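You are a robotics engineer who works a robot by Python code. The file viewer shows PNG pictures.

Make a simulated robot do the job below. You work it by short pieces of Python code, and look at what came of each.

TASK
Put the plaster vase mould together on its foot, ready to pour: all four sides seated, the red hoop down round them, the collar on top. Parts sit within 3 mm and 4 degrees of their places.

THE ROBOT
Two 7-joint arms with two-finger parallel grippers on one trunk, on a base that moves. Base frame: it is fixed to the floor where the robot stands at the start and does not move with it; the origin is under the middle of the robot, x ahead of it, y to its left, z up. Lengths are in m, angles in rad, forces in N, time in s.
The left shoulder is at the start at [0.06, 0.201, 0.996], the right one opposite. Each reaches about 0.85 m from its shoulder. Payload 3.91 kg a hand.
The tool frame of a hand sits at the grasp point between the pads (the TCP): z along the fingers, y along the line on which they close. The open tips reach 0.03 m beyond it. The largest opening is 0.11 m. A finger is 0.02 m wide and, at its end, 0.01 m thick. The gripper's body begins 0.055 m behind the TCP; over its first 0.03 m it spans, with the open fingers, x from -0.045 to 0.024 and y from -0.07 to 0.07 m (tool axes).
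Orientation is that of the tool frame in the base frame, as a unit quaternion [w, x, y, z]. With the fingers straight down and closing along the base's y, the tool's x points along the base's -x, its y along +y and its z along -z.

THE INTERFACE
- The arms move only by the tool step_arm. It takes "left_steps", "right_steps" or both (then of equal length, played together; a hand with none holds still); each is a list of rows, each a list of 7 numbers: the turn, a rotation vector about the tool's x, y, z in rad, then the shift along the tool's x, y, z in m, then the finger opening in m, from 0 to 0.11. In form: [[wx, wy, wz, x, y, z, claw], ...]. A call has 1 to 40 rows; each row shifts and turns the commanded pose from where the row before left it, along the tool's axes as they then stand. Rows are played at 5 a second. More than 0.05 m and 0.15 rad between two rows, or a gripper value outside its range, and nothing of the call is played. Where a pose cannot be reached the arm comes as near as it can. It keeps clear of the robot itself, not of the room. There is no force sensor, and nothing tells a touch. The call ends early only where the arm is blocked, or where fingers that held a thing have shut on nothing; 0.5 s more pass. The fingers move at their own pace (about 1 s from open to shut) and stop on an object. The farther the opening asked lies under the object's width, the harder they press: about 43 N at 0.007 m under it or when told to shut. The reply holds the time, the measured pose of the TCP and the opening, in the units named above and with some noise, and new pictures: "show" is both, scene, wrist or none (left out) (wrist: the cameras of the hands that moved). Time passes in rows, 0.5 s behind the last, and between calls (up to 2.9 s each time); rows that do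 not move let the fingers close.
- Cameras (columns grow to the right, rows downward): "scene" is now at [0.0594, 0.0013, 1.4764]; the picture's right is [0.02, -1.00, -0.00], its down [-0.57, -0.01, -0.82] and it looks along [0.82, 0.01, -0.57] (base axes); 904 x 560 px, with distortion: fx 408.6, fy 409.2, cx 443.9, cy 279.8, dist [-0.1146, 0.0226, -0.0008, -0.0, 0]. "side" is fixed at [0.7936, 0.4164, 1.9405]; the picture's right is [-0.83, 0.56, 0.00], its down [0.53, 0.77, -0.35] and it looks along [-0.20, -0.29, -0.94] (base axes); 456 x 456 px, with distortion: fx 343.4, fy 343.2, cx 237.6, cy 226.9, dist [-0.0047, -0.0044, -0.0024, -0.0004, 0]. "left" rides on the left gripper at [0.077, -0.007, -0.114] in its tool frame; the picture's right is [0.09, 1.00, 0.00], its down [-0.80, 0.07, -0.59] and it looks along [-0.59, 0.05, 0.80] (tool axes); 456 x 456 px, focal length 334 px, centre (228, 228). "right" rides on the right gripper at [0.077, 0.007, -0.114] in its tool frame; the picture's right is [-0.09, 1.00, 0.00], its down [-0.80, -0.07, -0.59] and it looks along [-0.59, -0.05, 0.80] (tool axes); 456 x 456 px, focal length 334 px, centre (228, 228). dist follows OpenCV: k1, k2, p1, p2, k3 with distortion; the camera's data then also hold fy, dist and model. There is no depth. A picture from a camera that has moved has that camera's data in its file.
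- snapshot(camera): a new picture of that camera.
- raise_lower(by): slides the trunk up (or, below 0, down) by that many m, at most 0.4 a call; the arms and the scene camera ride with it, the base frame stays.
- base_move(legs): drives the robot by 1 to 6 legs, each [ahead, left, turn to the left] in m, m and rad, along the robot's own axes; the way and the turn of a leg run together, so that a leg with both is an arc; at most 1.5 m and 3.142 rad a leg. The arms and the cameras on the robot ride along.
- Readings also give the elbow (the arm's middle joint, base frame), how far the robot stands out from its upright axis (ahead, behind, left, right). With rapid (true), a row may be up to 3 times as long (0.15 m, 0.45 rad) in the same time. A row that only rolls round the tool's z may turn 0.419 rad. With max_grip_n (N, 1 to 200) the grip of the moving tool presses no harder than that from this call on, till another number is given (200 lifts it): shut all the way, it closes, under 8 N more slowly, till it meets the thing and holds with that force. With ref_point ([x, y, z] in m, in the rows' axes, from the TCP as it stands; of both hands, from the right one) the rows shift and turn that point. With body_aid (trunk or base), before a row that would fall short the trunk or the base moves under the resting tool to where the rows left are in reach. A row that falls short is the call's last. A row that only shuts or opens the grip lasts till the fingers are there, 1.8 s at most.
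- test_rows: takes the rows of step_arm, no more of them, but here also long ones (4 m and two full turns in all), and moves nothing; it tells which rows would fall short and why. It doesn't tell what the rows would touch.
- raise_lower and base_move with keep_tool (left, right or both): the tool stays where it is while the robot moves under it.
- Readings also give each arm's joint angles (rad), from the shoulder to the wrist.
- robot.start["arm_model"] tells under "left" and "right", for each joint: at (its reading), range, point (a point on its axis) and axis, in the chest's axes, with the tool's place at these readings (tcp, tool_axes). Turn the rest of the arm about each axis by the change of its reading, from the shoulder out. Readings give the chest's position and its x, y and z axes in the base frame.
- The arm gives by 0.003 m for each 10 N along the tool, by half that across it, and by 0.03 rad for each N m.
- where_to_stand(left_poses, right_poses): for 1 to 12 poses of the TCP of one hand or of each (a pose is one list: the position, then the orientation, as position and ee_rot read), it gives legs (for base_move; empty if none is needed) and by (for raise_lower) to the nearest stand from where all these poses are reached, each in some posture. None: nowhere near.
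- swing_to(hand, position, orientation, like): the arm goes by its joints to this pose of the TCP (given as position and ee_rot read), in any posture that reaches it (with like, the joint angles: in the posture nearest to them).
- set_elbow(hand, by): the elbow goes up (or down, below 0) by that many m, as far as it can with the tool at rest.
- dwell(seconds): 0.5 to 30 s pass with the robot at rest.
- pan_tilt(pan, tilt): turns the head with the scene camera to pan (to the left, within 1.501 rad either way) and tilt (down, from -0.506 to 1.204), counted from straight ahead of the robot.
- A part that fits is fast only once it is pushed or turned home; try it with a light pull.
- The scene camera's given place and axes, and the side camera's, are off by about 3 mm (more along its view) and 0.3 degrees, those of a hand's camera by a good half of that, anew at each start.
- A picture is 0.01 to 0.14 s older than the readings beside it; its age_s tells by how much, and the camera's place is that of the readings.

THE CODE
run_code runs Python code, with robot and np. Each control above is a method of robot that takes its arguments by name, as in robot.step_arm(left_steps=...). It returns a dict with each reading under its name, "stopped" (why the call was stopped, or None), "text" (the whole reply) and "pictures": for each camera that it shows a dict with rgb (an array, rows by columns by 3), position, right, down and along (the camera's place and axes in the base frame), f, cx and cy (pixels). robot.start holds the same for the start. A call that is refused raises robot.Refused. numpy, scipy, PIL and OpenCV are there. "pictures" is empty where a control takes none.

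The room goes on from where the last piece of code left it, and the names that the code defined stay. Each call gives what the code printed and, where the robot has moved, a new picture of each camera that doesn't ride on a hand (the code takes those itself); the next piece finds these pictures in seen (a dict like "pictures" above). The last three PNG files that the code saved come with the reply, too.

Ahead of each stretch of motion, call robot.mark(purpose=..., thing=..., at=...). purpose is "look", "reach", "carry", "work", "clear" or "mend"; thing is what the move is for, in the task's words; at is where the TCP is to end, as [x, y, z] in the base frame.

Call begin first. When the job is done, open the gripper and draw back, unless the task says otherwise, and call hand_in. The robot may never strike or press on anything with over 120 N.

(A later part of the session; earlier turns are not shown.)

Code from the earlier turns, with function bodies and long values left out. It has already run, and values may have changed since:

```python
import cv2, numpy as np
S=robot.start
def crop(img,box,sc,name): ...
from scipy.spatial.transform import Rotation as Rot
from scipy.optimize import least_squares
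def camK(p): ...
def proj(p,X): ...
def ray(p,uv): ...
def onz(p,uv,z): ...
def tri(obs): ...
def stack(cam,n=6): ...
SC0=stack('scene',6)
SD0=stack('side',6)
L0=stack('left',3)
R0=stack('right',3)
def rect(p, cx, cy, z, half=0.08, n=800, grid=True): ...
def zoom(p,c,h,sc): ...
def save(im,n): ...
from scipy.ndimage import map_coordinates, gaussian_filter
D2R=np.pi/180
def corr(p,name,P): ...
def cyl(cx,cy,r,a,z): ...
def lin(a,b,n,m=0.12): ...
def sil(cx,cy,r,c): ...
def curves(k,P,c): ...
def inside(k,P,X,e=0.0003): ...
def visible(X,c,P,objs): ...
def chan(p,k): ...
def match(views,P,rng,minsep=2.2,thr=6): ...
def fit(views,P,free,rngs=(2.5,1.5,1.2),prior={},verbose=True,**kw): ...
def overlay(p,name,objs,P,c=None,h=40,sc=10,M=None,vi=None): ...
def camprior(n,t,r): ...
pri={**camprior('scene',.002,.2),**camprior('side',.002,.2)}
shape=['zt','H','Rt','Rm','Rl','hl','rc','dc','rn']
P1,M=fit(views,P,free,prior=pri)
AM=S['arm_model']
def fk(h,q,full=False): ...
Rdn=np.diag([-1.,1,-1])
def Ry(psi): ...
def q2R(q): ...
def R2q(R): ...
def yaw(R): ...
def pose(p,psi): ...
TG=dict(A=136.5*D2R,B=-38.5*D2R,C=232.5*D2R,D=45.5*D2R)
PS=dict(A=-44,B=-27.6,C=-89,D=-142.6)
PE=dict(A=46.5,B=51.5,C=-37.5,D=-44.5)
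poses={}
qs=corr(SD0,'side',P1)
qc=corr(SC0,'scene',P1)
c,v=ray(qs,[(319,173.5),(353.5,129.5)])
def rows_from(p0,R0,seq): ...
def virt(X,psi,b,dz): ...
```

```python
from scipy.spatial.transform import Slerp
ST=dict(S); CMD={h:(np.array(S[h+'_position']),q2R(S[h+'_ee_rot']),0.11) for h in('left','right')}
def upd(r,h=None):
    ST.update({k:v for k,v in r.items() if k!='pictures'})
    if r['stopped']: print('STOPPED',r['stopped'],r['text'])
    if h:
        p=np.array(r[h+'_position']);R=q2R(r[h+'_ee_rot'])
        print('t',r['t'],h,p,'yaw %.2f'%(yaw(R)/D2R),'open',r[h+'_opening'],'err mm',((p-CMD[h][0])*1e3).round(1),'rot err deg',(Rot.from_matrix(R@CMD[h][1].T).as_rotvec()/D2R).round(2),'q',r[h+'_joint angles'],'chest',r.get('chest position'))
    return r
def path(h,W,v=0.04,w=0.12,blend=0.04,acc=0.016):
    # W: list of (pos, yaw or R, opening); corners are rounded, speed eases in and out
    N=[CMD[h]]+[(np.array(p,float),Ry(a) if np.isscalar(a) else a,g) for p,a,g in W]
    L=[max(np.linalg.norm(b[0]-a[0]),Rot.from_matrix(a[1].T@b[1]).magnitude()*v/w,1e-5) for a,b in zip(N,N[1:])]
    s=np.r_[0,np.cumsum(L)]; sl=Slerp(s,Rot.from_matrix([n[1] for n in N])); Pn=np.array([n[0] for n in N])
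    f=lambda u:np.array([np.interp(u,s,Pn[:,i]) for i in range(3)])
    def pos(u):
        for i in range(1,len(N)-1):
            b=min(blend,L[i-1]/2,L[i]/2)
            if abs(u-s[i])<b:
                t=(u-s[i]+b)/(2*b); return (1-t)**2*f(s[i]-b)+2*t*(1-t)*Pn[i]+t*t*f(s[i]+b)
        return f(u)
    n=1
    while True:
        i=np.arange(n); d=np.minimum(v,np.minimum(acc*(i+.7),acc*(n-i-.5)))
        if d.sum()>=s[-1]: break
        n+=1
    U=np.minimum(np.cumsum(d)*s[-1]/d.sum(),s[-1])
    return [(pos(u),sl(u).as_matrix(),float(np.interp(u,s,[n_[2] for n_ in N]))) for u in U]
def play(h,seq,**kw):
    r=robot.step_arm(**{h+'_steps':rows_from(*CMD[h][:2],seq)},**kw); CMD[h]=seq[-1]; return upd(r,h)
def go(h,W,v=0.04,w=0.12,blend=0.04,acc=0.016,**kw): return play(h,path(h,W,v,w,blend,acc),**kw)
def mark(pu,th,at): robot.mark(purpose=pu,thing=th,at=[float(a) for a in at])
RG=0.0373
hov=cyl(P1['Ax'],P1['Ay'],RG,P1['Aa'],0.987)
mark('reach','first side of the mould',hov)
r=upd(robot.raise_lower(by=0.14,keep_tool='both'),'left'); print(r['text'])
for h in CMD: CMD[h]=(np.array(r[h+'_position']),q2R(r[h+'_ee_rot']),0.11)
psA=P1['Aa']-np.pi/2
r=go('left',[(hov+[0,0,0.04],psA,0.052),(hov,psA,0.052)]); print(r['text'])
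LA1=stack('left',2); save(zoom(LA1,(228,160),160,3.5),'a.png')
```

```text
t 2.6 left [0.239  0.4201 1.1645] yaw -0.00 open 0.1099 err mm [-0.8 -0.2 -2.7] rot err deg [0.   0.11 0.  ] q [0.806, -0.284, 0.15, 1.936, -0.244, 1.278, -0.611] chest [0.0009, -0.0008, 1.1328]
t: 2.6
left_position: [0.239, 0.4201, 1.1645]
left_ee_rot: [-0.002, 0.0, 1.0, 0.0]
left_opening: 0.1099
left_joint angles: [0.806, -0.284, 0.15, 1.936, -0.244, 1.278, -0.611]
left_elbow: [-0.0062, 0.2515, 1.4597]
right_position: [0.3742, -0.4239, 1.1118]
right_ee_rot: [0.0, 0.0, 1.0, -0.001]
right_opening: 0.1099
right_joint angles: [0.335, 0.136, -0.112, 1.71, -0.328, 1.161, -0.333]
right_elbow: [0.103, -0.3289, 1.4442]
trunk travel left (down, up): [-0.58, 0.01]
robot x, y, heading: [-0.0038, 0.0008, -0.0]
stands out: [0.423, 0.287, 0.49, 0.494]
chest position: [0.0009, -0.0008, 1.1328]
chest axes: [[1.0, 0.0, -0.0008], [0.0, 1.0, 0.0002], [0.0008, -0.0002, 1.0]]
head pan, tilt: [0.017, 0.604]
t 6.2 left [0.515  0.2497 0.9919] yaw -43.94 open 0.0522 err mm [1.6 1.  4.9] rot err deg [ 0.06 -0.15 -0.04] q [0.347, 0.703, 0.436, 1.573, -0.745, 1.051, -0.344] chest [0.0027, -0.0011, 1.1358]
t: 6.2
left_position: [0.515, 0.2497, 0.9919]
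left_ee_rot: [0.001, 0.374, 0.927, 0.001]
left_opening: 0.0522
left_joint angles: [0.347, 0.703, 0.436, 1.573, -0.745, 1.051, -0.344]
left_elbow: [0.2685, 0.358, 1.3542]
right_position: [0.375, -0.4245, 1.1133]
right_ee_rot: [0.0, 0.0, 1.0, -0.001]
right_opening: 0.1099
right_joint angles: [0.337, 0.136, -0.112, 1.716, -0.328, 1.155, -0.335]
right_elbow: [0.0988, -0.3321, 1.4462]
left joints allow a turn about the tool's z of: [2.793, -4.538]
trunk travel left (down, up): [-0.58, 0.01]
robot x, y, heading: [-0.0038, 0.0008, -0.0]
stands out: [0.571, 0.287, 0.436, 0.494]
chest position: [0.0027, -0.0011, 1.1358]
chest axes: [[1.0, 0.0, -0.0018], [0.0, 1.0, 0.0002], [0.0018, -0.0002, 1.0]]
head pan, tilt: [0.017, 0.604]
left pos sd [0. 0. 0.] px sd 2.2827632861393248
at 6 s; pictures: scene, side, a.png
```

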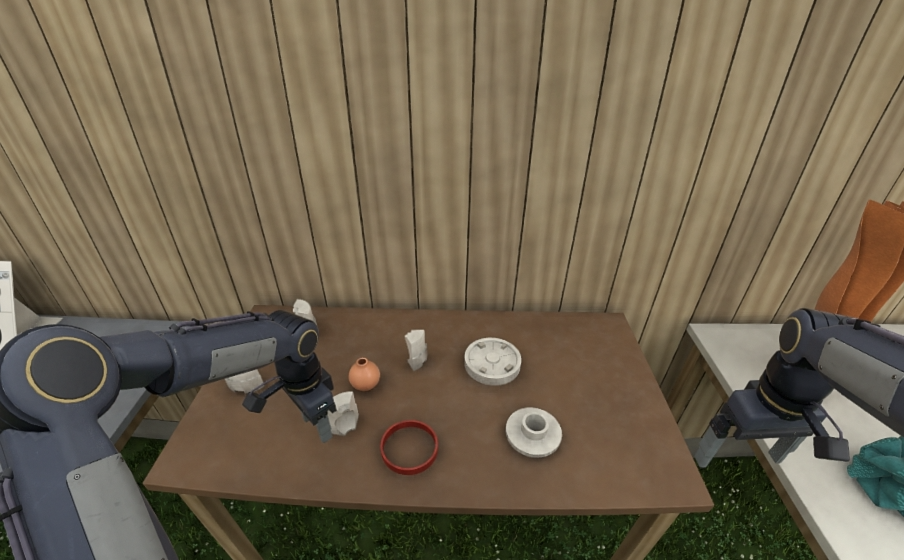

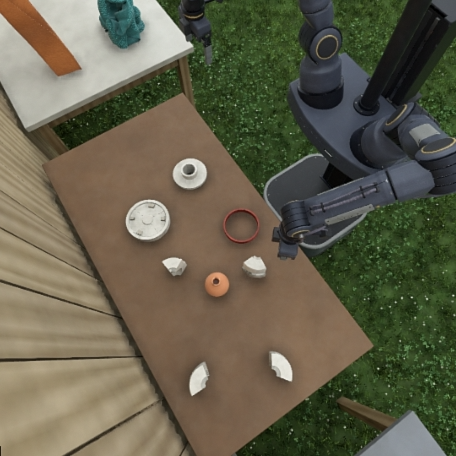

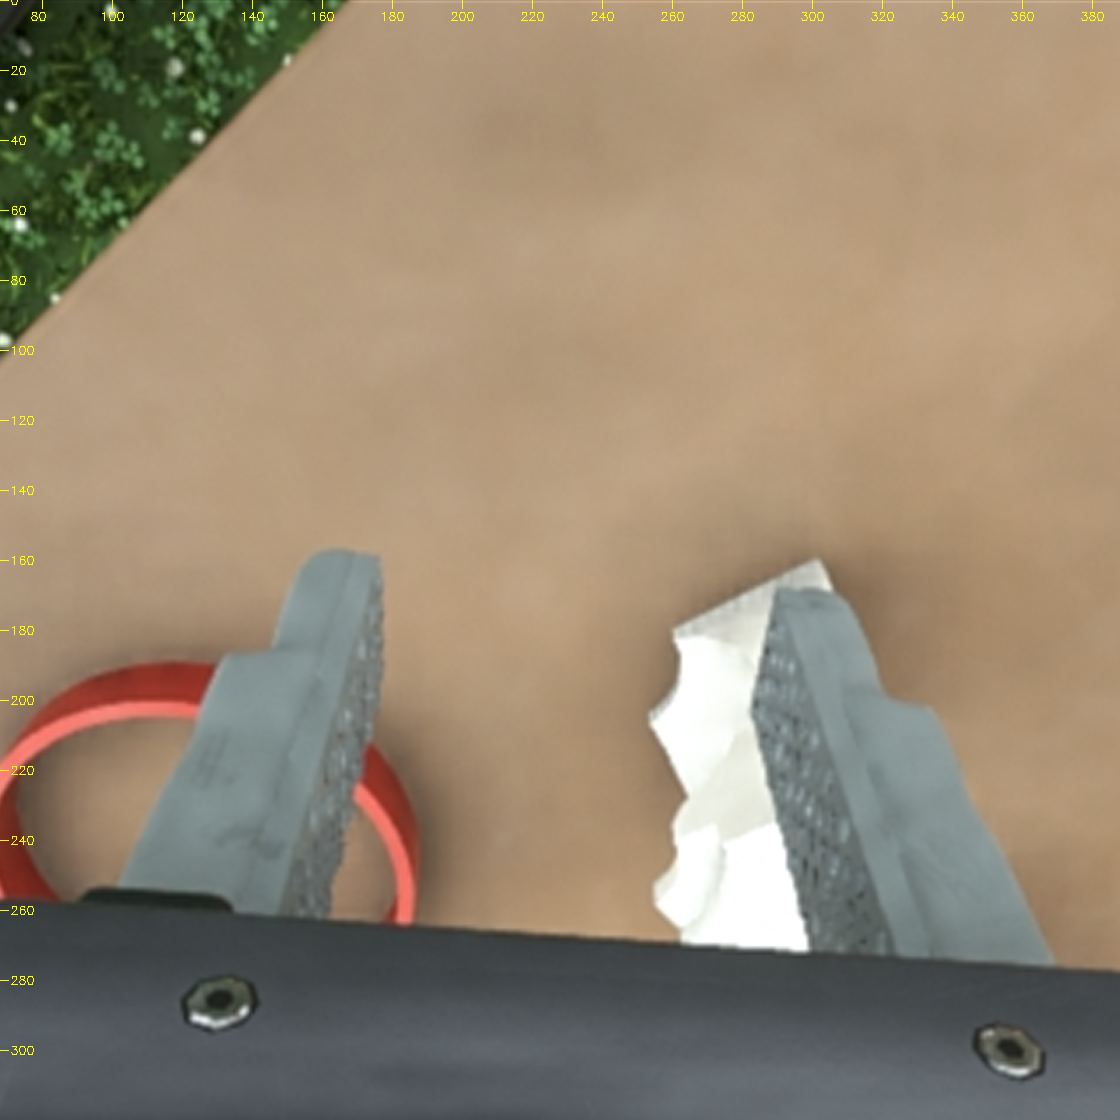

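```python
SC1=stack('scene',2); SD1=stack('side',2)
print('change since the last pictures',np.abs(SD1['rgb'].astype(int)-seen['side']['rgb']).max(), robot.snapshot(camera='left').keys())
X=onz(corr(SD1,'side',P1),[(244.5,263.5),(267,265.5)],0.9297); print(X)
Q=dict(P1); m=X.mean(0); d=X[1]-X[0]; Q['Aa']=np.arctan2(d[1],d[0])-np.pi/2
Q['Ax'],Q['Ay']=m[:2]-0.054*np.cos(41*D2R)*np.array([np.cos(Q['Aa']),np.sin(Q['Aa'])]); print(Q['Ax'],Q['Ay'],Q['Aa']/D2R)
Q,M=fit([(SC1,'scene','ABFK'),(SD1,'side','ABCDFK')],Q,[k+s for k in 'ABCD' for s in 'xya']+['Fx','Fy','Kx','Ky'])
save(np.hstack([overlay(SC1,'scene','A',Q,h=35,sc=8),overlay(SD1,'side','A',Q,h=28,sc=10),overlay(LA1,'left','A',Q,h=70,sc=4)]),'a.png')
P2=Q
```

```text
scene pos sd [0. 0. 0.] px sd 0.3992368573535609
side pos sd [0. 0. 0.] px sd 0.40051105468349235
change since the last pictures 4 dict_keys(['stopped', 'text', 'taken', 'pictures'])
[[0.63209178 0.21586007 0.9297    ]
 [0.57967726 0.25922126 0.9297    ]]
0.5799066938534579 0.20613895975342877 50.399920869632865
n 633 med px 0.061189669124434715
Ax=577.8(0.3)  Ay=209.6(0.4)  Aa=40.68(0.51)d  Bx=829.9(0.4)  By=122.0(0.2)  Ba=242.11(0.56)d  Cx=746.5(0.2)  Cy=511.5(0.4)  Ca=181.27(0.50)d  Dx=900.9(0.4)  Dy=436.5(0.4)  Da=-53.02(0.63)d  Fx=804.5(0.1)  Fy=-108.5(0.1)  Kx=592.7(0.1)  Ky=-182.6(0.1)
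at 6 s; pictures: a.png
```

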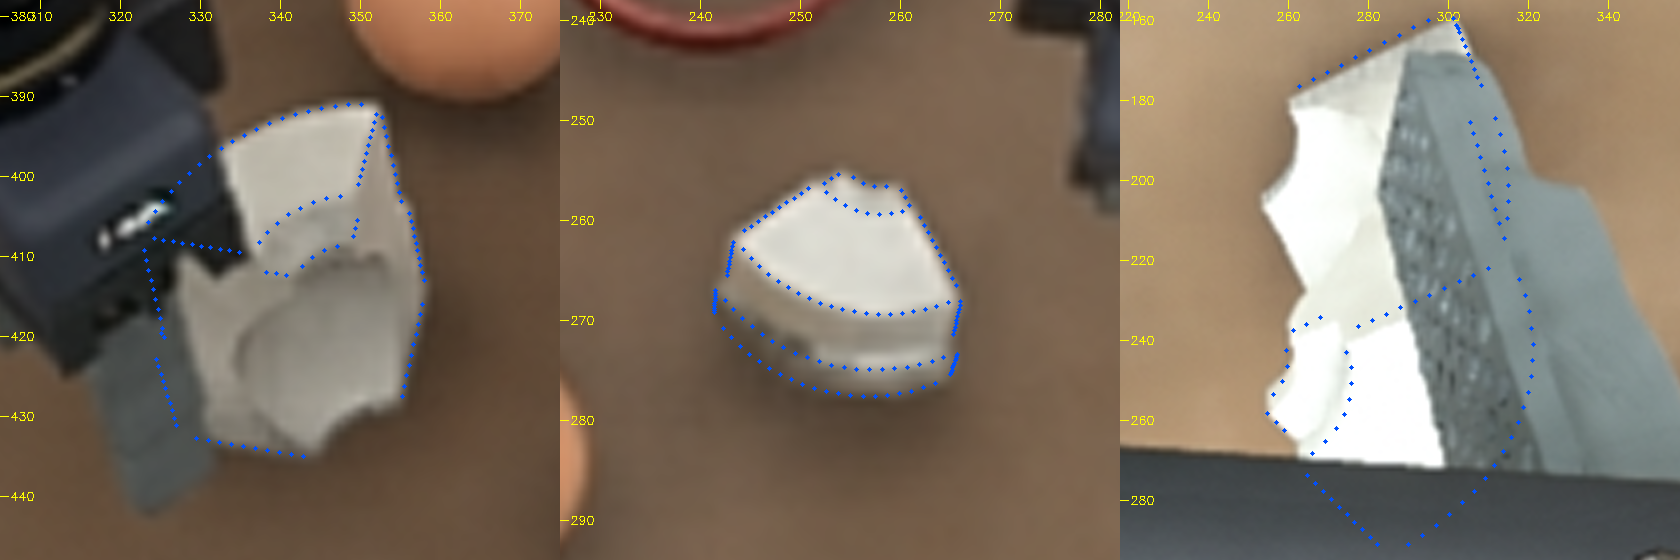

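```python
def sync(h,rot=False):
    CMD[h]=(np.array(ST[h+'_position']),q2R(ST[h+'_ee_rot']) if rot else CMD[h][1],CMD[h][2])
def hsnap(h,n=2):
    ps=[robot.snapshot(camera=h)['pictures'][h] for i in range(n)]
    p=dict(ps[0]); p['f32']=np.mean([q['rgb'].astype(np.float32) for q in ps],0); p['rgb']=np.clip(p['f32']+.5,0,255).astype(np.uint8)
    if h in CMD: p['tcp']=np.array(ST[h+'_position']); p['Rt']=q2R(ST[h+'_ee_rot']); p['g']=ST[h+'_opening']
    return p
LA1.update(tcp=np.array(ST['left_position']),Rt=q2R(ST['left_ee_rot']),g=ST['left_opening'])
sync('left')
hov=cyl(P2['Ax'],P2['Ay'],RG,P2['Aa'],0.978); psA=P2['Aa']-np.pi/2
mark('reach','first side of the mould',hov)
r=go('left',[(hov,psA,0.052)])
LA2=hsnap('left'); save(overlay(LA2,'left','AH',P2,c=(190,150),h=150,sc=4),'a.png')
for p in (LA1,LA2): print(p['Rt'].T@(p['position']-p['tcp']), (p['Rt'].T@np.array([p['right'],p['down'],p['along']]).T).T.round(4).tolist())
```

```text
t 7.6 left [0.6054 0.2334 0.9771] yaw -49.18 open 0.0522 err mm [-0.7 -0.6 -0.9] rot err deg [-0.1  -0.21  0.14] q [0.246, 0.955, 0.426, 1.154, -0.756, 1.196, -0.518] chest [0.003, -0.0011, 1.1358]
[ 0.07669537 -0.00832671 -0.11490704] [[0.0866, 0.9962, 0.0022], [-0.8027, 0.0711, -0.592], [-0.59, 0.0495, 0.8059]]
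[ 0.07787784 -0.00723474 -0.11539632] [[0.0866, 0.9962, 0.0001], [-0.8009, 0.0697, -0.5949], [-0.5926, 0.0514, 0.8038]]
at 8 s; pictures: scene, side, a.png
```

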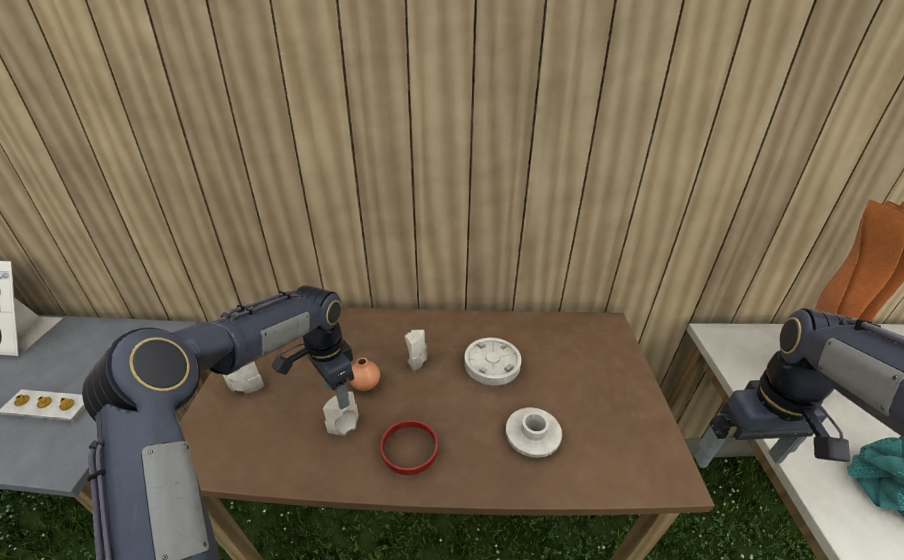

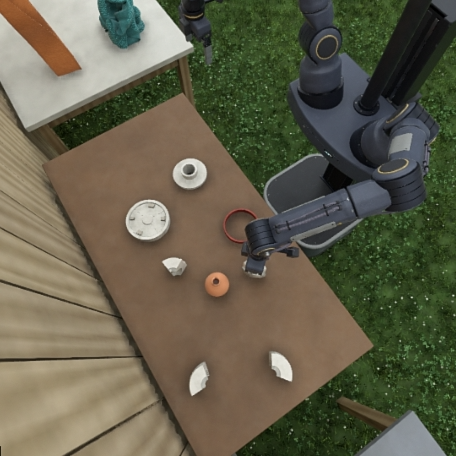

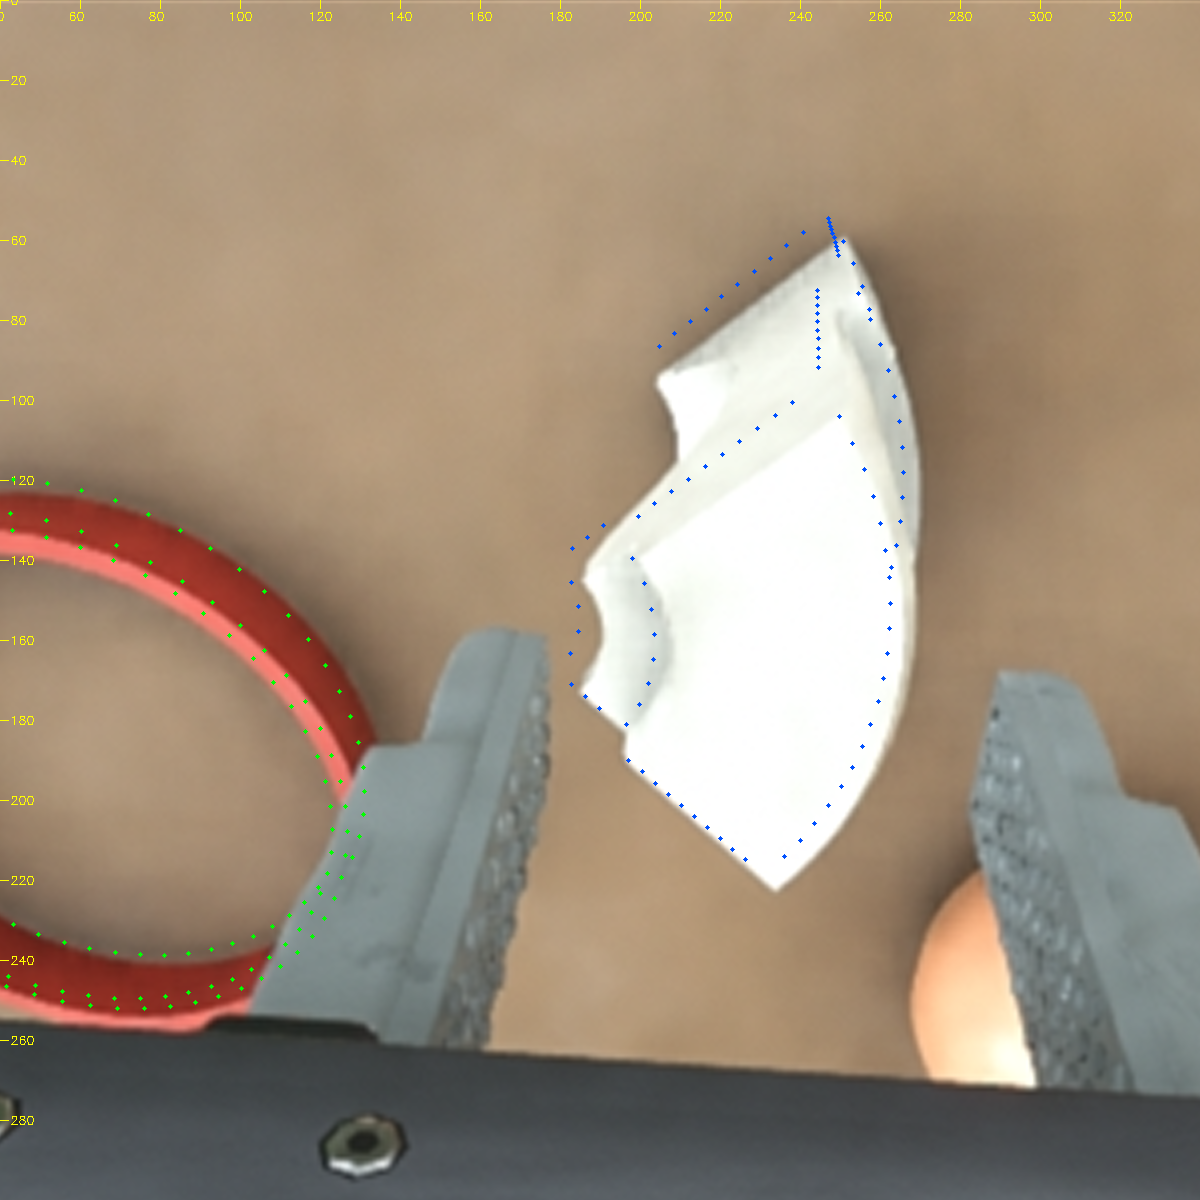

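```python
L0.update(tcp=np.array(S['left_position']),Rt=q2R(S['left_ee_rot']),g=0.1099); R0.update(tcp=np.array(S['right_position']),Rt=q2R(S['right_ee_rot']),g=0.1099)
HS={'left':[L0,LA1,LA2],'right':[R0]}
def mount(h):
    t=np.mean([p['Rt'].T@(p['position']-p['tcp']) for p in HS[h]]+[np.array([0.077,-0.007 if h=='left' else .007,-0.1143])]*3,0)
    R=Rot.from_matrix([p['Rt'].T@camK(p)[2].T for p in HS[h]]).mean().as_matrix()
    return t,R
def tool_of(p,h):
    t,R=mount(h); Rt=camK(p)[2].T@R.T; return p['position']-Rt@t,Rt
def addmask(p,h,P):
    t,Rt=tool_of(p,h); q=corr(p,h,P); m=np.zeros((456,456),np.uint8); g=p['g']/2
    for s in(-1,1):
        for z0,z1,th in((0.004,0.031,0.0105),(-0.02,0.005,0.016),(-0.06,-0.02,0.02)):
            X=np.array([[x,s*y,z] for x in(-.0105,.0105) for y in(g,g+th) for z in(z0,z1)])@Rt.T+t
            cv2.fillConvexPoly(m,cv2.convexHull(proj(q,X).round().astype(np.int32)),1)
    v,u=np.mgrid[:456,:456]; m[v>(252+u*.064 if h=='left' else 282-u*.066)]=1
    p['mask']=cv2.dilate(m,np.ones((9,9),np.uint8))>0; return p
def tipcal(h,obs):
    def res(x):
        Q=dict(P2); Q.update({f'{h}{i}':x[i] for i in range(6)}); r=[]
        for p,uv in obs:
            t,Rt=tool_of(p,h); g=p['g']/2+x[7]; X=np.array([[x[6],-g,.03],[-x[6],-g,.03],[x[6],g,.03],[-x[6],g,.03]])@Rt.T+t
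            r.append(((proj(corr(p,h,Q),X)-uv)/0.4).ravel())
        return np.r_[np.concatenate(r),x[:3]/np.array([.0012,.0012,.002]),x[3:6]/(0.12*D2R),x[7]/.0005]
    s=least_squares(res,[0,0,0,0,0,0,.0095,0],x_scale=.001); print((s.x*1e3).round(2),(np.sqrt(np.diag(np.linalg.inv(s.jac.T@s.jac)))*1e3).round(2),s.fun.round(1)); return s.x
xl=tipcal('left',[(L0,np.array([(114.3,153),(118.7,188.5),(348.7,172.3),(337.5,206)])),(LA2,np.array([(176.5,158.8),(177.5,193),(289.7,167.7),(282.3,202)]))])
Q=dict(P2); Q.update({f'left{i}':xl[i] for i in range(6)}); Q.update(HR=0.0605,Hr=0.0555,Hh=0.018)
pri.update({f'left{i}':(xl[i],[.0004,.0004,.0007][i] if i<3 else 0.12*D2R) for i in range(6)})
for p in (LA1,LA2): addmask(p,'left',Q)
VW=[(SC0,'scene','BCDFHK'),(SD0,'side','BCDFHK'),(SC1,'scene','ABFHK'),(SD1,'side','A'),(LA1,'left','AH'),(LA2,'left','AH')]
free=shape+[k+s for k in 'ABCD' for s in 'xyaw']+['Fx','Fy','FR','Fh','Hx','Hy','HR','Hr','Hh','Kx','Ky','KR','Kh','K0','Kr','Ki','Kt']+list(pri)
P3,M=fit(VW,Q,free,rngs=(3,2,1.2,1.0),prior=pri,thr=4)
save(np.hstack([overlay(LA1,'left','AH',P3,c=(190,150),h=140,sc=3.3),overlay(LA2,'left','AH',P3,c=(160,150),h=140,sc=3.3)]),'a.png')
print(tool_of(LA2,'left'))
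```

```text
[-1.02 -0.51 -0.43 -0.28  0.35  1.94  9.48  0.55] [0.35 0.35 0.68 2.01 1.93 1.27 0.09 0.18] [ 0.2  0.5 -0.   0.9  0.3  0.6  0.4 -0.6  1.1 -1.1 -1.2  0.9 -0.5 -0.1
 -0.4 -1.3 -0.8 -0.4 -0.2 -0.1  0.2  0.9  1.1]
n 1823 med px 0.11163774023895716
zt=838.9(0.7)  H=89.1(0.2)  Rt=54.6(0.2)  Rm=56.6(0.3)  Rl=61.1(0.2)  hl=40.4(0.4)  rc=23.1(0.2)  dc=7.2(0.2)  rn=12.9(0.2)  Ax=580.9(0.5)  Ay=206.9(0.5)  Aa=40.17(0.15)d  Aw=81.72(0.39)d  Bx=834.3(0.7)  By=119.7(0.7)  Ba=242.09(0.48)d  Bw=66.58(0.71)d  Cx=751.5(0.8)  Cy=508.7(0.7)  Ca=180.73(0.34)d  Cw=109.05(0.73)d  Dx=904.6(0.8)  Dy=434.1(0.8)  Da=-52.62(0.40)d  Dw=98.73(0.82)d  Fx=808.8(0.7)  Fy=-111.8(0.7)  FR=72.4(0.1)  Fh=25.5(0.2)  Hx=555.5(0.5)  Hy=82.0(0.5)  HR=58.8(0.1)  Hr=56.8(0.1)  Hh=24.5(0.1)  Kx=596.2(0.8)  Ky=-185.7(0.6)  KR=60.5(0.1)  Kh=16.1(0.4)  K0=5.3(0.5)  Kr=28.1(0.1)  Ki=21.8(0.1)  Kt=42.5(0.4)  scene0=1.1(1.0)  scene1=0.9(0.7)  scene2=0.6(0.9)  scene3=-0.13(0.04)d  scene4=-0.03(0.07)d  scene5=0.02(0.05)d  side0=-3.6(1.4)  side1=0.7(1.3)  side2=1.2(1.3)  side3=0.11(0.07)d  side4=0.07(0.07)d  side5=-0.10(0.09)d  left0=-1.2(0.4)  left1=-0.5(0.4)  left2=-0.8(0.6)  left3=0.33(0.06)d  left4=0.10(0.06)d  left5=0.24(0.06)d
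(array([0.60514688, 0.23394585, 0.97787739]), array([[-0.65351189,  0.75690037,  0.00490256],
       [ 0.7569028 ,  0.65352518, -0.0017287 ],
       [-0.0045124 ,  0.00258103, -0.99998649]]))
at 8 s; pictures: a.png
```

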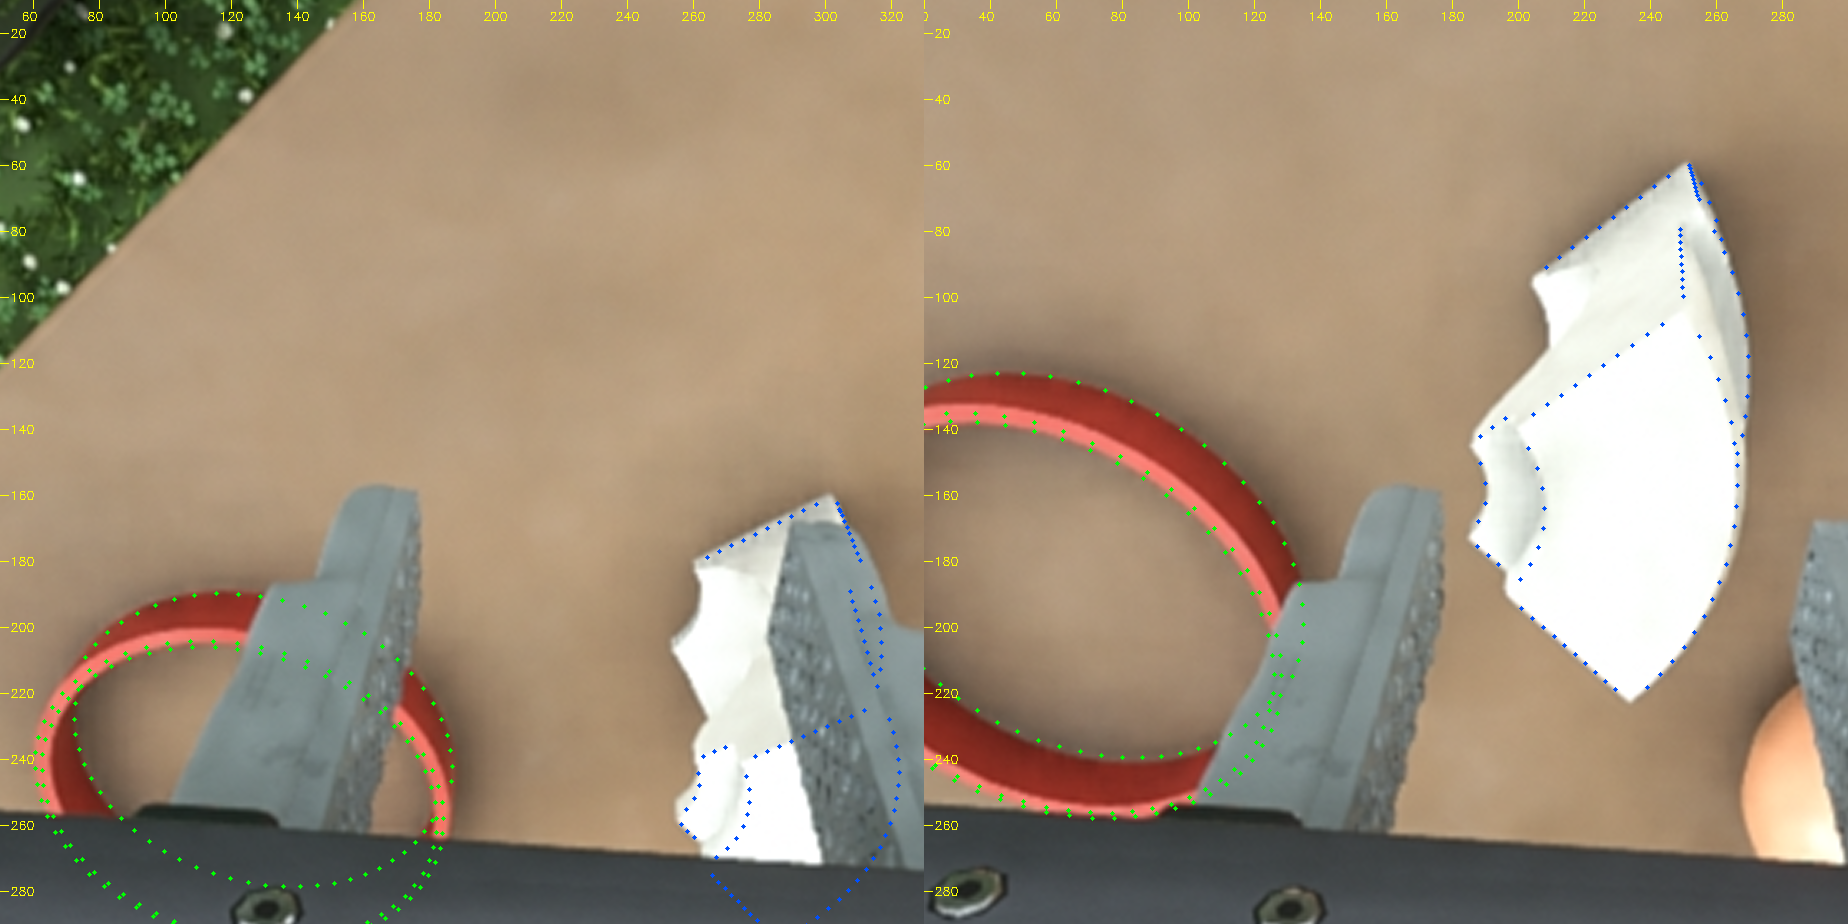

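```python
def match(views,P,rng,minsep=2.2,thr=4):
    M=[]
    for vi,(p,name,objs) in enumerate(views):
        q=corr(p,name,P); c=q['position']; rg=rng*(2 if name in('left','right') else 1)
        allc=[]; I=p.get('f32',p['rgb']).astype(np.float32)
        for k in objs:
            for n,X in curves(k,P,c).items():
                allc.append((k,n,proj(q,X),visible(X,c,P,p.get('occ',objs))))
        dense=[]
        for k,n,uv,vis in allc:
            t=np.linspace(0,len(uv)-1,len(uv)*8); d=np.c_[np.interp(t,range(len(uv)),uv[:,0]),np.interp(t,range(len(uv)),uv[:,1])]
            dense.append(d[vis[np.round(t).astype(int)]])
        for ci,(k,n,uv,vis) in enumerate(allc):
            if n in p.get('skip',()) or (k+n) in p.get('skip',()): continue
            t=np.gradient(uv,axis=0); sp=np.linalg.norm(t,axis=1); t/=sp[:,None]+1e-9; nn=np.c_[-t[:,1],t[:,0]]
            oth=np.vstack([d for j,d in enumerate(dense) if j!=ci]); s=np.arange(-rg-.5,rg+.51,0.125)
            for i in np.where(vis)[0]:
                if not(3<uv[i,0]<I.shape[1]-4 and 3<uv[i,1]<I.shape[0]-4): continue
                if 'mask' in p and p['mask'][int(uv[i,1]),int(uv[i,0])]: continue
                if len(oth) and np.min(np.linalg.norm(oth-uv[i],axis=1))<minsep: continue
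                xy=np.array([uv[i]+s[:,None]*nn[i]+t[i]*o for o in(-1,0,1)],np.float32)
                pr=cv2.remap(I,xy[...,0],xy[...,1],cv2.INTER_CUBIC).mean(0)
                g=np.sqrt((gaussian_filter(pr,(4,0),order=(1,0),mode='nearest')**2).mean(1))*8; j=np.argmax(g)
                if j<5 or j>len(s)-6 or g[j]<thr: continue
                M.append((vi,k,n,i,uv[i]+s[j]*nn[i],nn[i],min(1,g[j]/15)*min(1,sp[i]/2)**.5))
    return M
Q=dict(P3); Q.update(HR=0.0605,Hr=0.056,Hh=0.019,Hx=0.5565,Hy=0.0805)
VW=[(SC0,'scene','BCDFK'),(SD0,'side','BCDFK'),(SC1,'scene','ABFK'),(SD1,'side','A'),(LA1,'left','AH'),(LA2,'left','AH')]
P3,M=fit(VW,Q,free,rngs=(1.2,1.2,1.0),prior=pri)
save(np.hstack([overlay(LA1,'left','AH',P3,c=(190,150),h=140,sc=3.3),overlay(LA2,'left','AH',P3,c=(140,150),h=140,sc=3.3)]),'a.png')
save(np.hstack([overlay(SC0,'scene','H',P3,h=40,sc=8),overlay(SD0,'side','H',P3,h=20,sc=16)]),'b.png')
```

```text
n 1346 med px 0.09002806896874314
zt=839.0(0.7)  H=88.5(0.2)  Rt=54.6(0.2)  Rm=56.9(0.2)  Rl=61.3(0.2)  hl=40.2(0.3)  rc=23.2(0.2)  dc=7.1(0.2)  rn=13.0(0.2)  Ax=581.0(0.5)  Ay=206.6(0.5)  Aa=40.09(0.14)d  Aw=81.90(0.37)d  Bx=834.3(0.7)  By=119.3(0.7)  Ba=242.32(0.45)d  Bw=66.54(0.68)d  Cx=751.8(0.8)  Cy=507.7(0.8)  Ca=180.52(0.35)d  Cw=109.05(0.71)d  Dx=904.7(0.9)  Dy=433.5(0.9)  Da=-52.69(0.39)d  Dw=98.57(0.79)d  Fx=808.6(0.9)  Fy=-112.2(0.7)  FR=72.4(0.1)  Fh=25.3(0.2)  Hx=556.0(0.5)  Hy=80.3(0.5)  HR=60.8(0.1)  Hr=56.4(0.1)  Hh=19.3(0.1)  Kx=596.5(1.0)  Ky=-186.2(0.6)  KR=60.5(0.1)  Kh=15.6(0.5)  K0=4.7(0.6)  Kr=28.0(0.1)  Ki=21.8(0.1)  Kt=42.0(0.5)  scene0=2.3(1.2)  scene1=1.4(0.9)  scene2=1.7(1.1)  scene3=-0.14(0.05)d  scene4=0.01(0.09)d  scene5=0.02(0.07)d  side0=-2.4(1.5)  side1=-0.2(1.4)  side2=2.6(1.5)  side3=0.15(0.07)d  side4=0.15(0.08)d  side5=-0.16(0.12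)d  left0=-1.2(0.4)  left1=-0.5(0.4)  left2=-0.8(0.7)  left3=0.32(0.06)d  left4=0.14(0.06)d  left5=0.08(0.06)d
at 8 s; pictures: a.png, b.png
```

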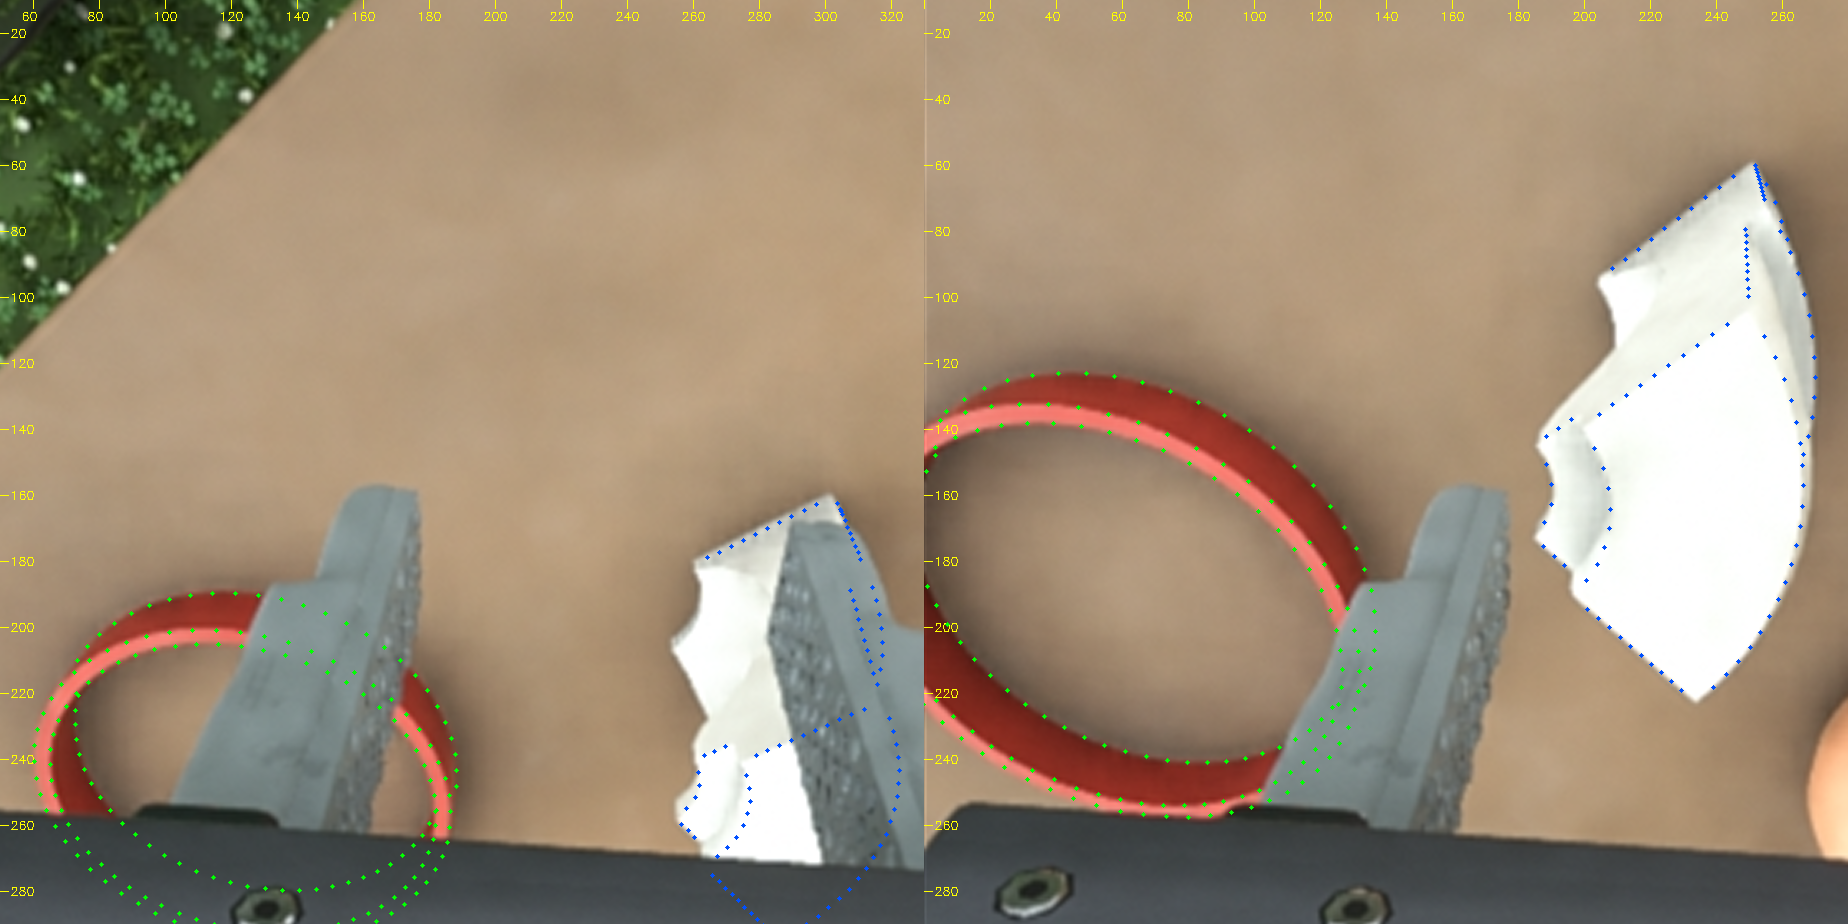

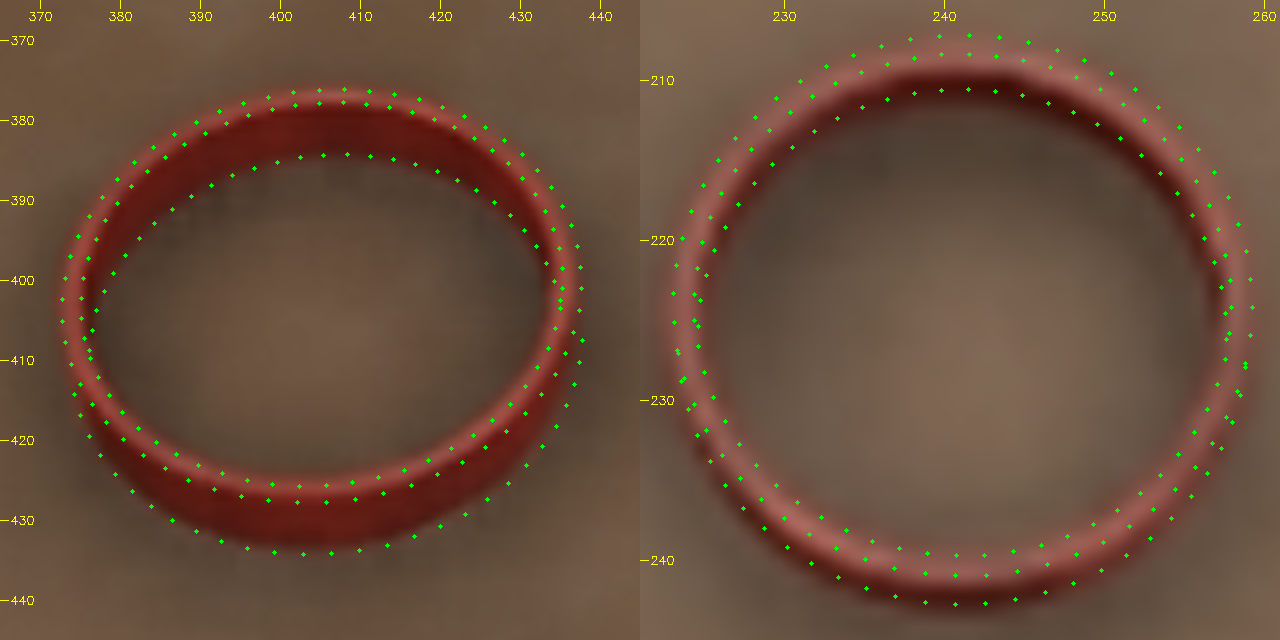

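```python
def est(h,p):
    t,R=tool_of(p,h); return (t+p['tcp'])/2, Rot.from_matrix([R,p['Rt']]).mean().as_matrix()
def sync2(h,p):
    t,R=est(h,p); CMD[h]=(t,CMD[h][1],CMD[h][2])
sync2('left',LA2)
RG=0.0378
gp=cyl(P3['Ax'],P3['Ay'],RG,P3['Aa'],0.9513); psA=P3['Aa']-np.pi/2
mark('reach','first side of the mould',gp)
r=go('left',[(gp,psA,0.044)],acc=0.008)
LA3=hsnap('left'); HS['left'].append(LA3); addmask(LA3,'left',P3)
print(tool_of(LA3,'left'))
Q,M=fit([(LA3,'left','A')],P3,['Ax','Ay','Az','Aa'],rngs=(2,1.2,1))
save(overlay(LA3,'left','AH',P3,c=(200,150),h=140,sc=4),'a.png')
```

```text
t 8.7 left [0.609  0.2303 0.9533] yaw -49.65 open 0.0448 err mm [-0.9 -0.7  2. ] rot err deg [-0.05 -0.1   0.27] q [0.243, 1.009, 0.41, 1.131, -0.77, 1.164, -0.522] chest [0.0026, -0.0012, 1.1359]
(array([0.60975874, 0.22976505, 0.9531956 ]), array([[-6.47556288e-01,  7.62015199e-01,  1.92103615e-03],
       [ 7.62014783e-01,  6.47558699e-01, -1.09610651e-03],
       [-2.07923349e-03,  7.54067279e-04, -9.99997554e-01]]))
n 75 med px 0.16056477327651617
Ax=580.1(0.1)  Ay=206.5(0.1)  Az=-0.4(0.2)  Aa=40.04(0.10)d
at 9 s; pictures: scene, side, a.png
```

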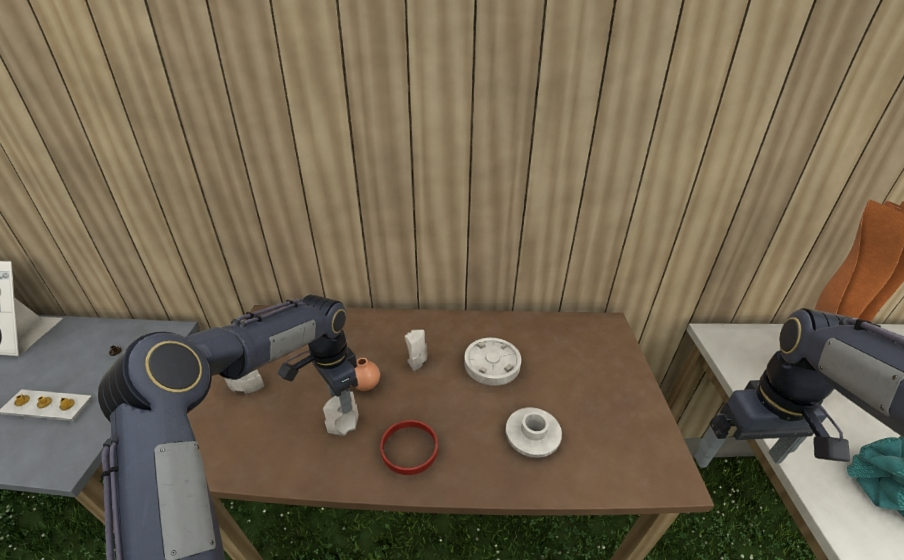

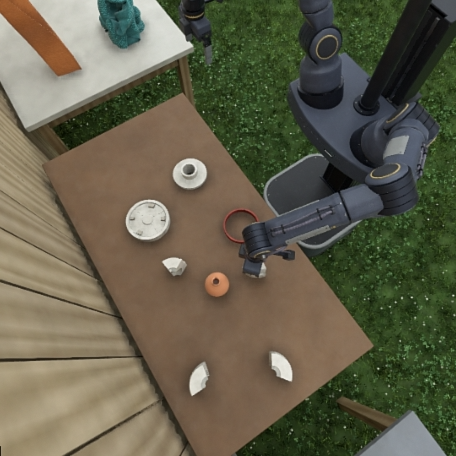

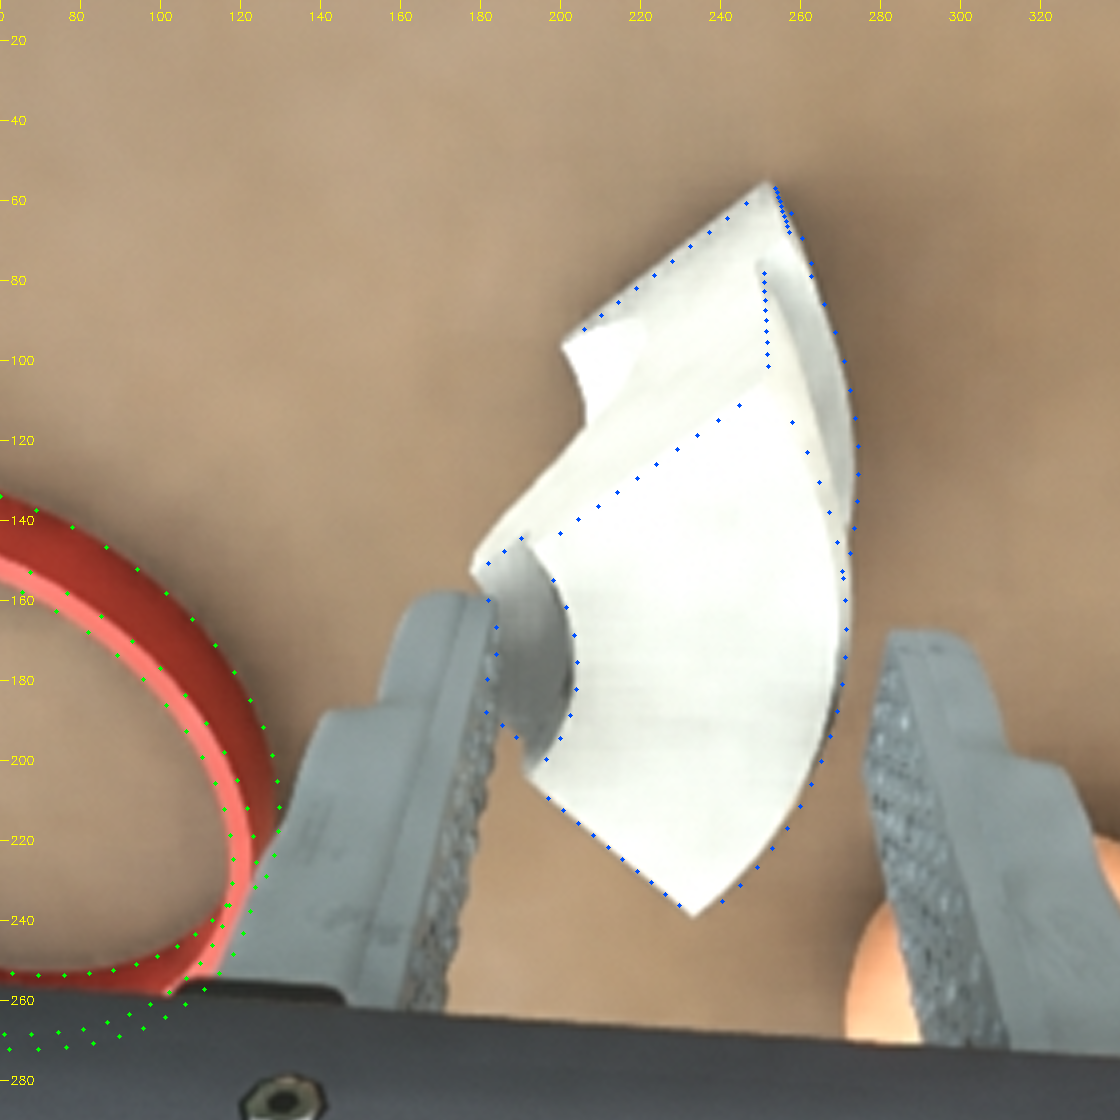

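```python
sync2('left',LA3)
gp=cyl(Q['Ax'],Q['Ay'],RG,Q['Aa'],0.9513)
mark('reach','first side of the mould',gp)
r=play('left',[(gp,Ry(psA),0.039)])
LA4=hsnap('left'); HS['left'].append(LA4); addmask(LA4,'left',P3)
def rel(p,h,k,Q):
    t,R=tool_of(p,h); top=cyl(Q[k+'x'],Q[k+'y'],RG,Q[k+'a'],Q['zt']+Q[k+'z']+Q['H'])
    print('tool',t.round(4),'yaw %.2f'%(yaw(R)/D2R),'tilt',(R[:2,2]/D2R).round(2),'grip point of top in tool, mm',(R.T@(top-t)*1e3).round(1))
Q,M=fit([(LA4,'left','A')],Q,['Ax','Ay','Az','Aa'],rngs=(2,1.2,1)); rel(LA4,'left','A',Q)
save(overlay(LA4,'left','A',Q,c=(230,150),h=110,sc=4),'a.png')
```

```text
t 9.4 left [0.6093 0.2303 0.9533] yaw -49.65 open 0.0387 err mm [ 0.2 -0.5  2. ] rot err deg [0.   0.   0.27] q [0.241, 1.011, 0.41, 1.127, -0.768, 1.168, -0.525] chest [0.0023, -0.0014, 1.1359]
n 73 med px 0.22681242756491818
Ax=581.1(0.1)  Ay=207.3(0.1)  Az=-0.5(0.2)  Aa=40.02(0.10)d
tool [0.6099 0.2299 0.9531] yaw -49.66 tilt [ 0.03 -0.03] grip point of top in tool, mm [ 1.2  1.2 26.2]
at 9 s; pictures: scene, side, a.png
```

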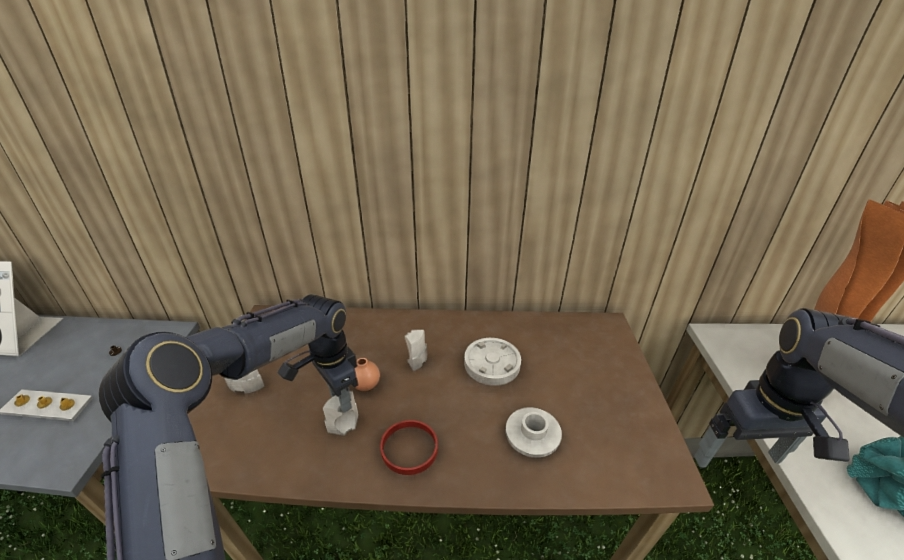

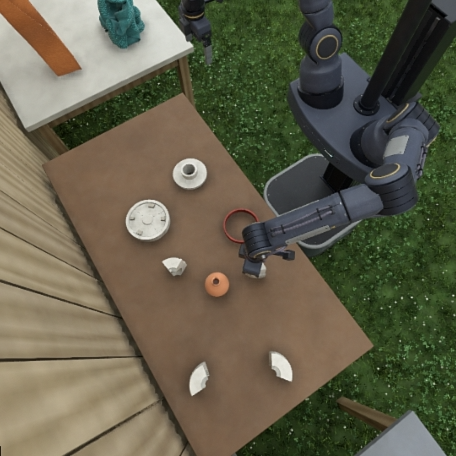

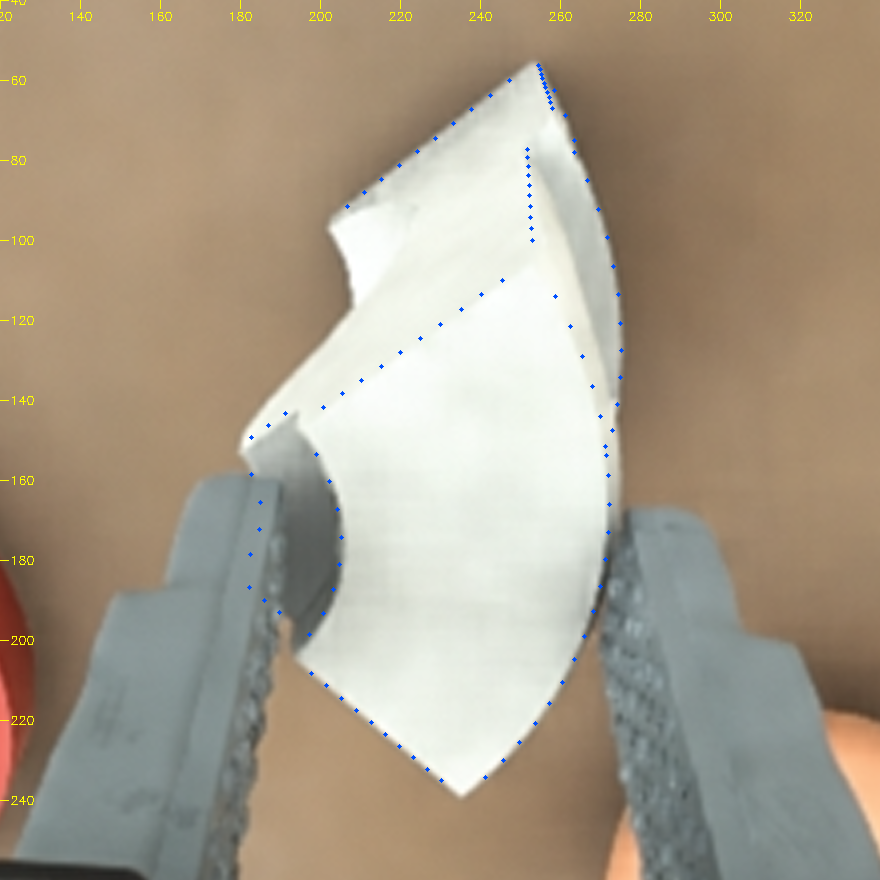

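```python
CMD['left']=(np.array([0.6094,0.2306,0.9493]),CMD['left'][1],0.039)
gp=cyl(Q['Ax'],Q['Ay'],RG,Q['Aa'],0.9533)
mark('reach','first side of the mould',gp)
r=play('left',[(gp,Ry(psA),0.039)])
if r['left_position'][2]<0.9548:
    r=play('left',[(gp,Ry(psA),0.0)],max_grip_n=30)
LA5=hsnap('left'); HS['left'].append(LA5); addmask(LA5,'left',P3)
Q,M=fit([(LA5,'left','A')],Q,['Ax','Ay','Az','Aa'],rngs=(2,1.2,1)); rel(LA5,'left','A',Q)
save(overlay(LA5,'left','A',Q,c=(230,150),h=110,sc=4),'a.png')
```

```text
t 9.9 left [0.6095 0.2302 0.9521] yaw -49.69 open 0.039 err mm [-0.6 -1.4 -1.2] rot err deg [-0.16  0.2   0.22] q [0.244, 1.009, 0.41, 1.127, -0.766, 1.169, -0.527] chest [0.0031, -0.0012, 1.1356]
t 11.3 left [0.6104 0.2325 0.9545] yaw -49.80 open 0.0345 err mm [0.3 0.9 1.2] rot err deg [ 0.06 -0.41  0.11] q [0.244, 1.004, 0.408, 1.136, -0.77, 1.159, -0.522] chest [0.0031, -0.0011, 1.1358]
n 63 med px 0.1434496281986754
Ax=582.5(0.1)  Ay=205.1(0.1)  Az=-0.1(0.2)  Aa=43.20(0.11)d
tool [0.6099 0.2323 0.9536] yaw -49.66 tilt [0.31 0.07] grip point of top in tool, mm [-1.  -0.9 26.2]
at 11 s; pictures: scene, side, a.png
```

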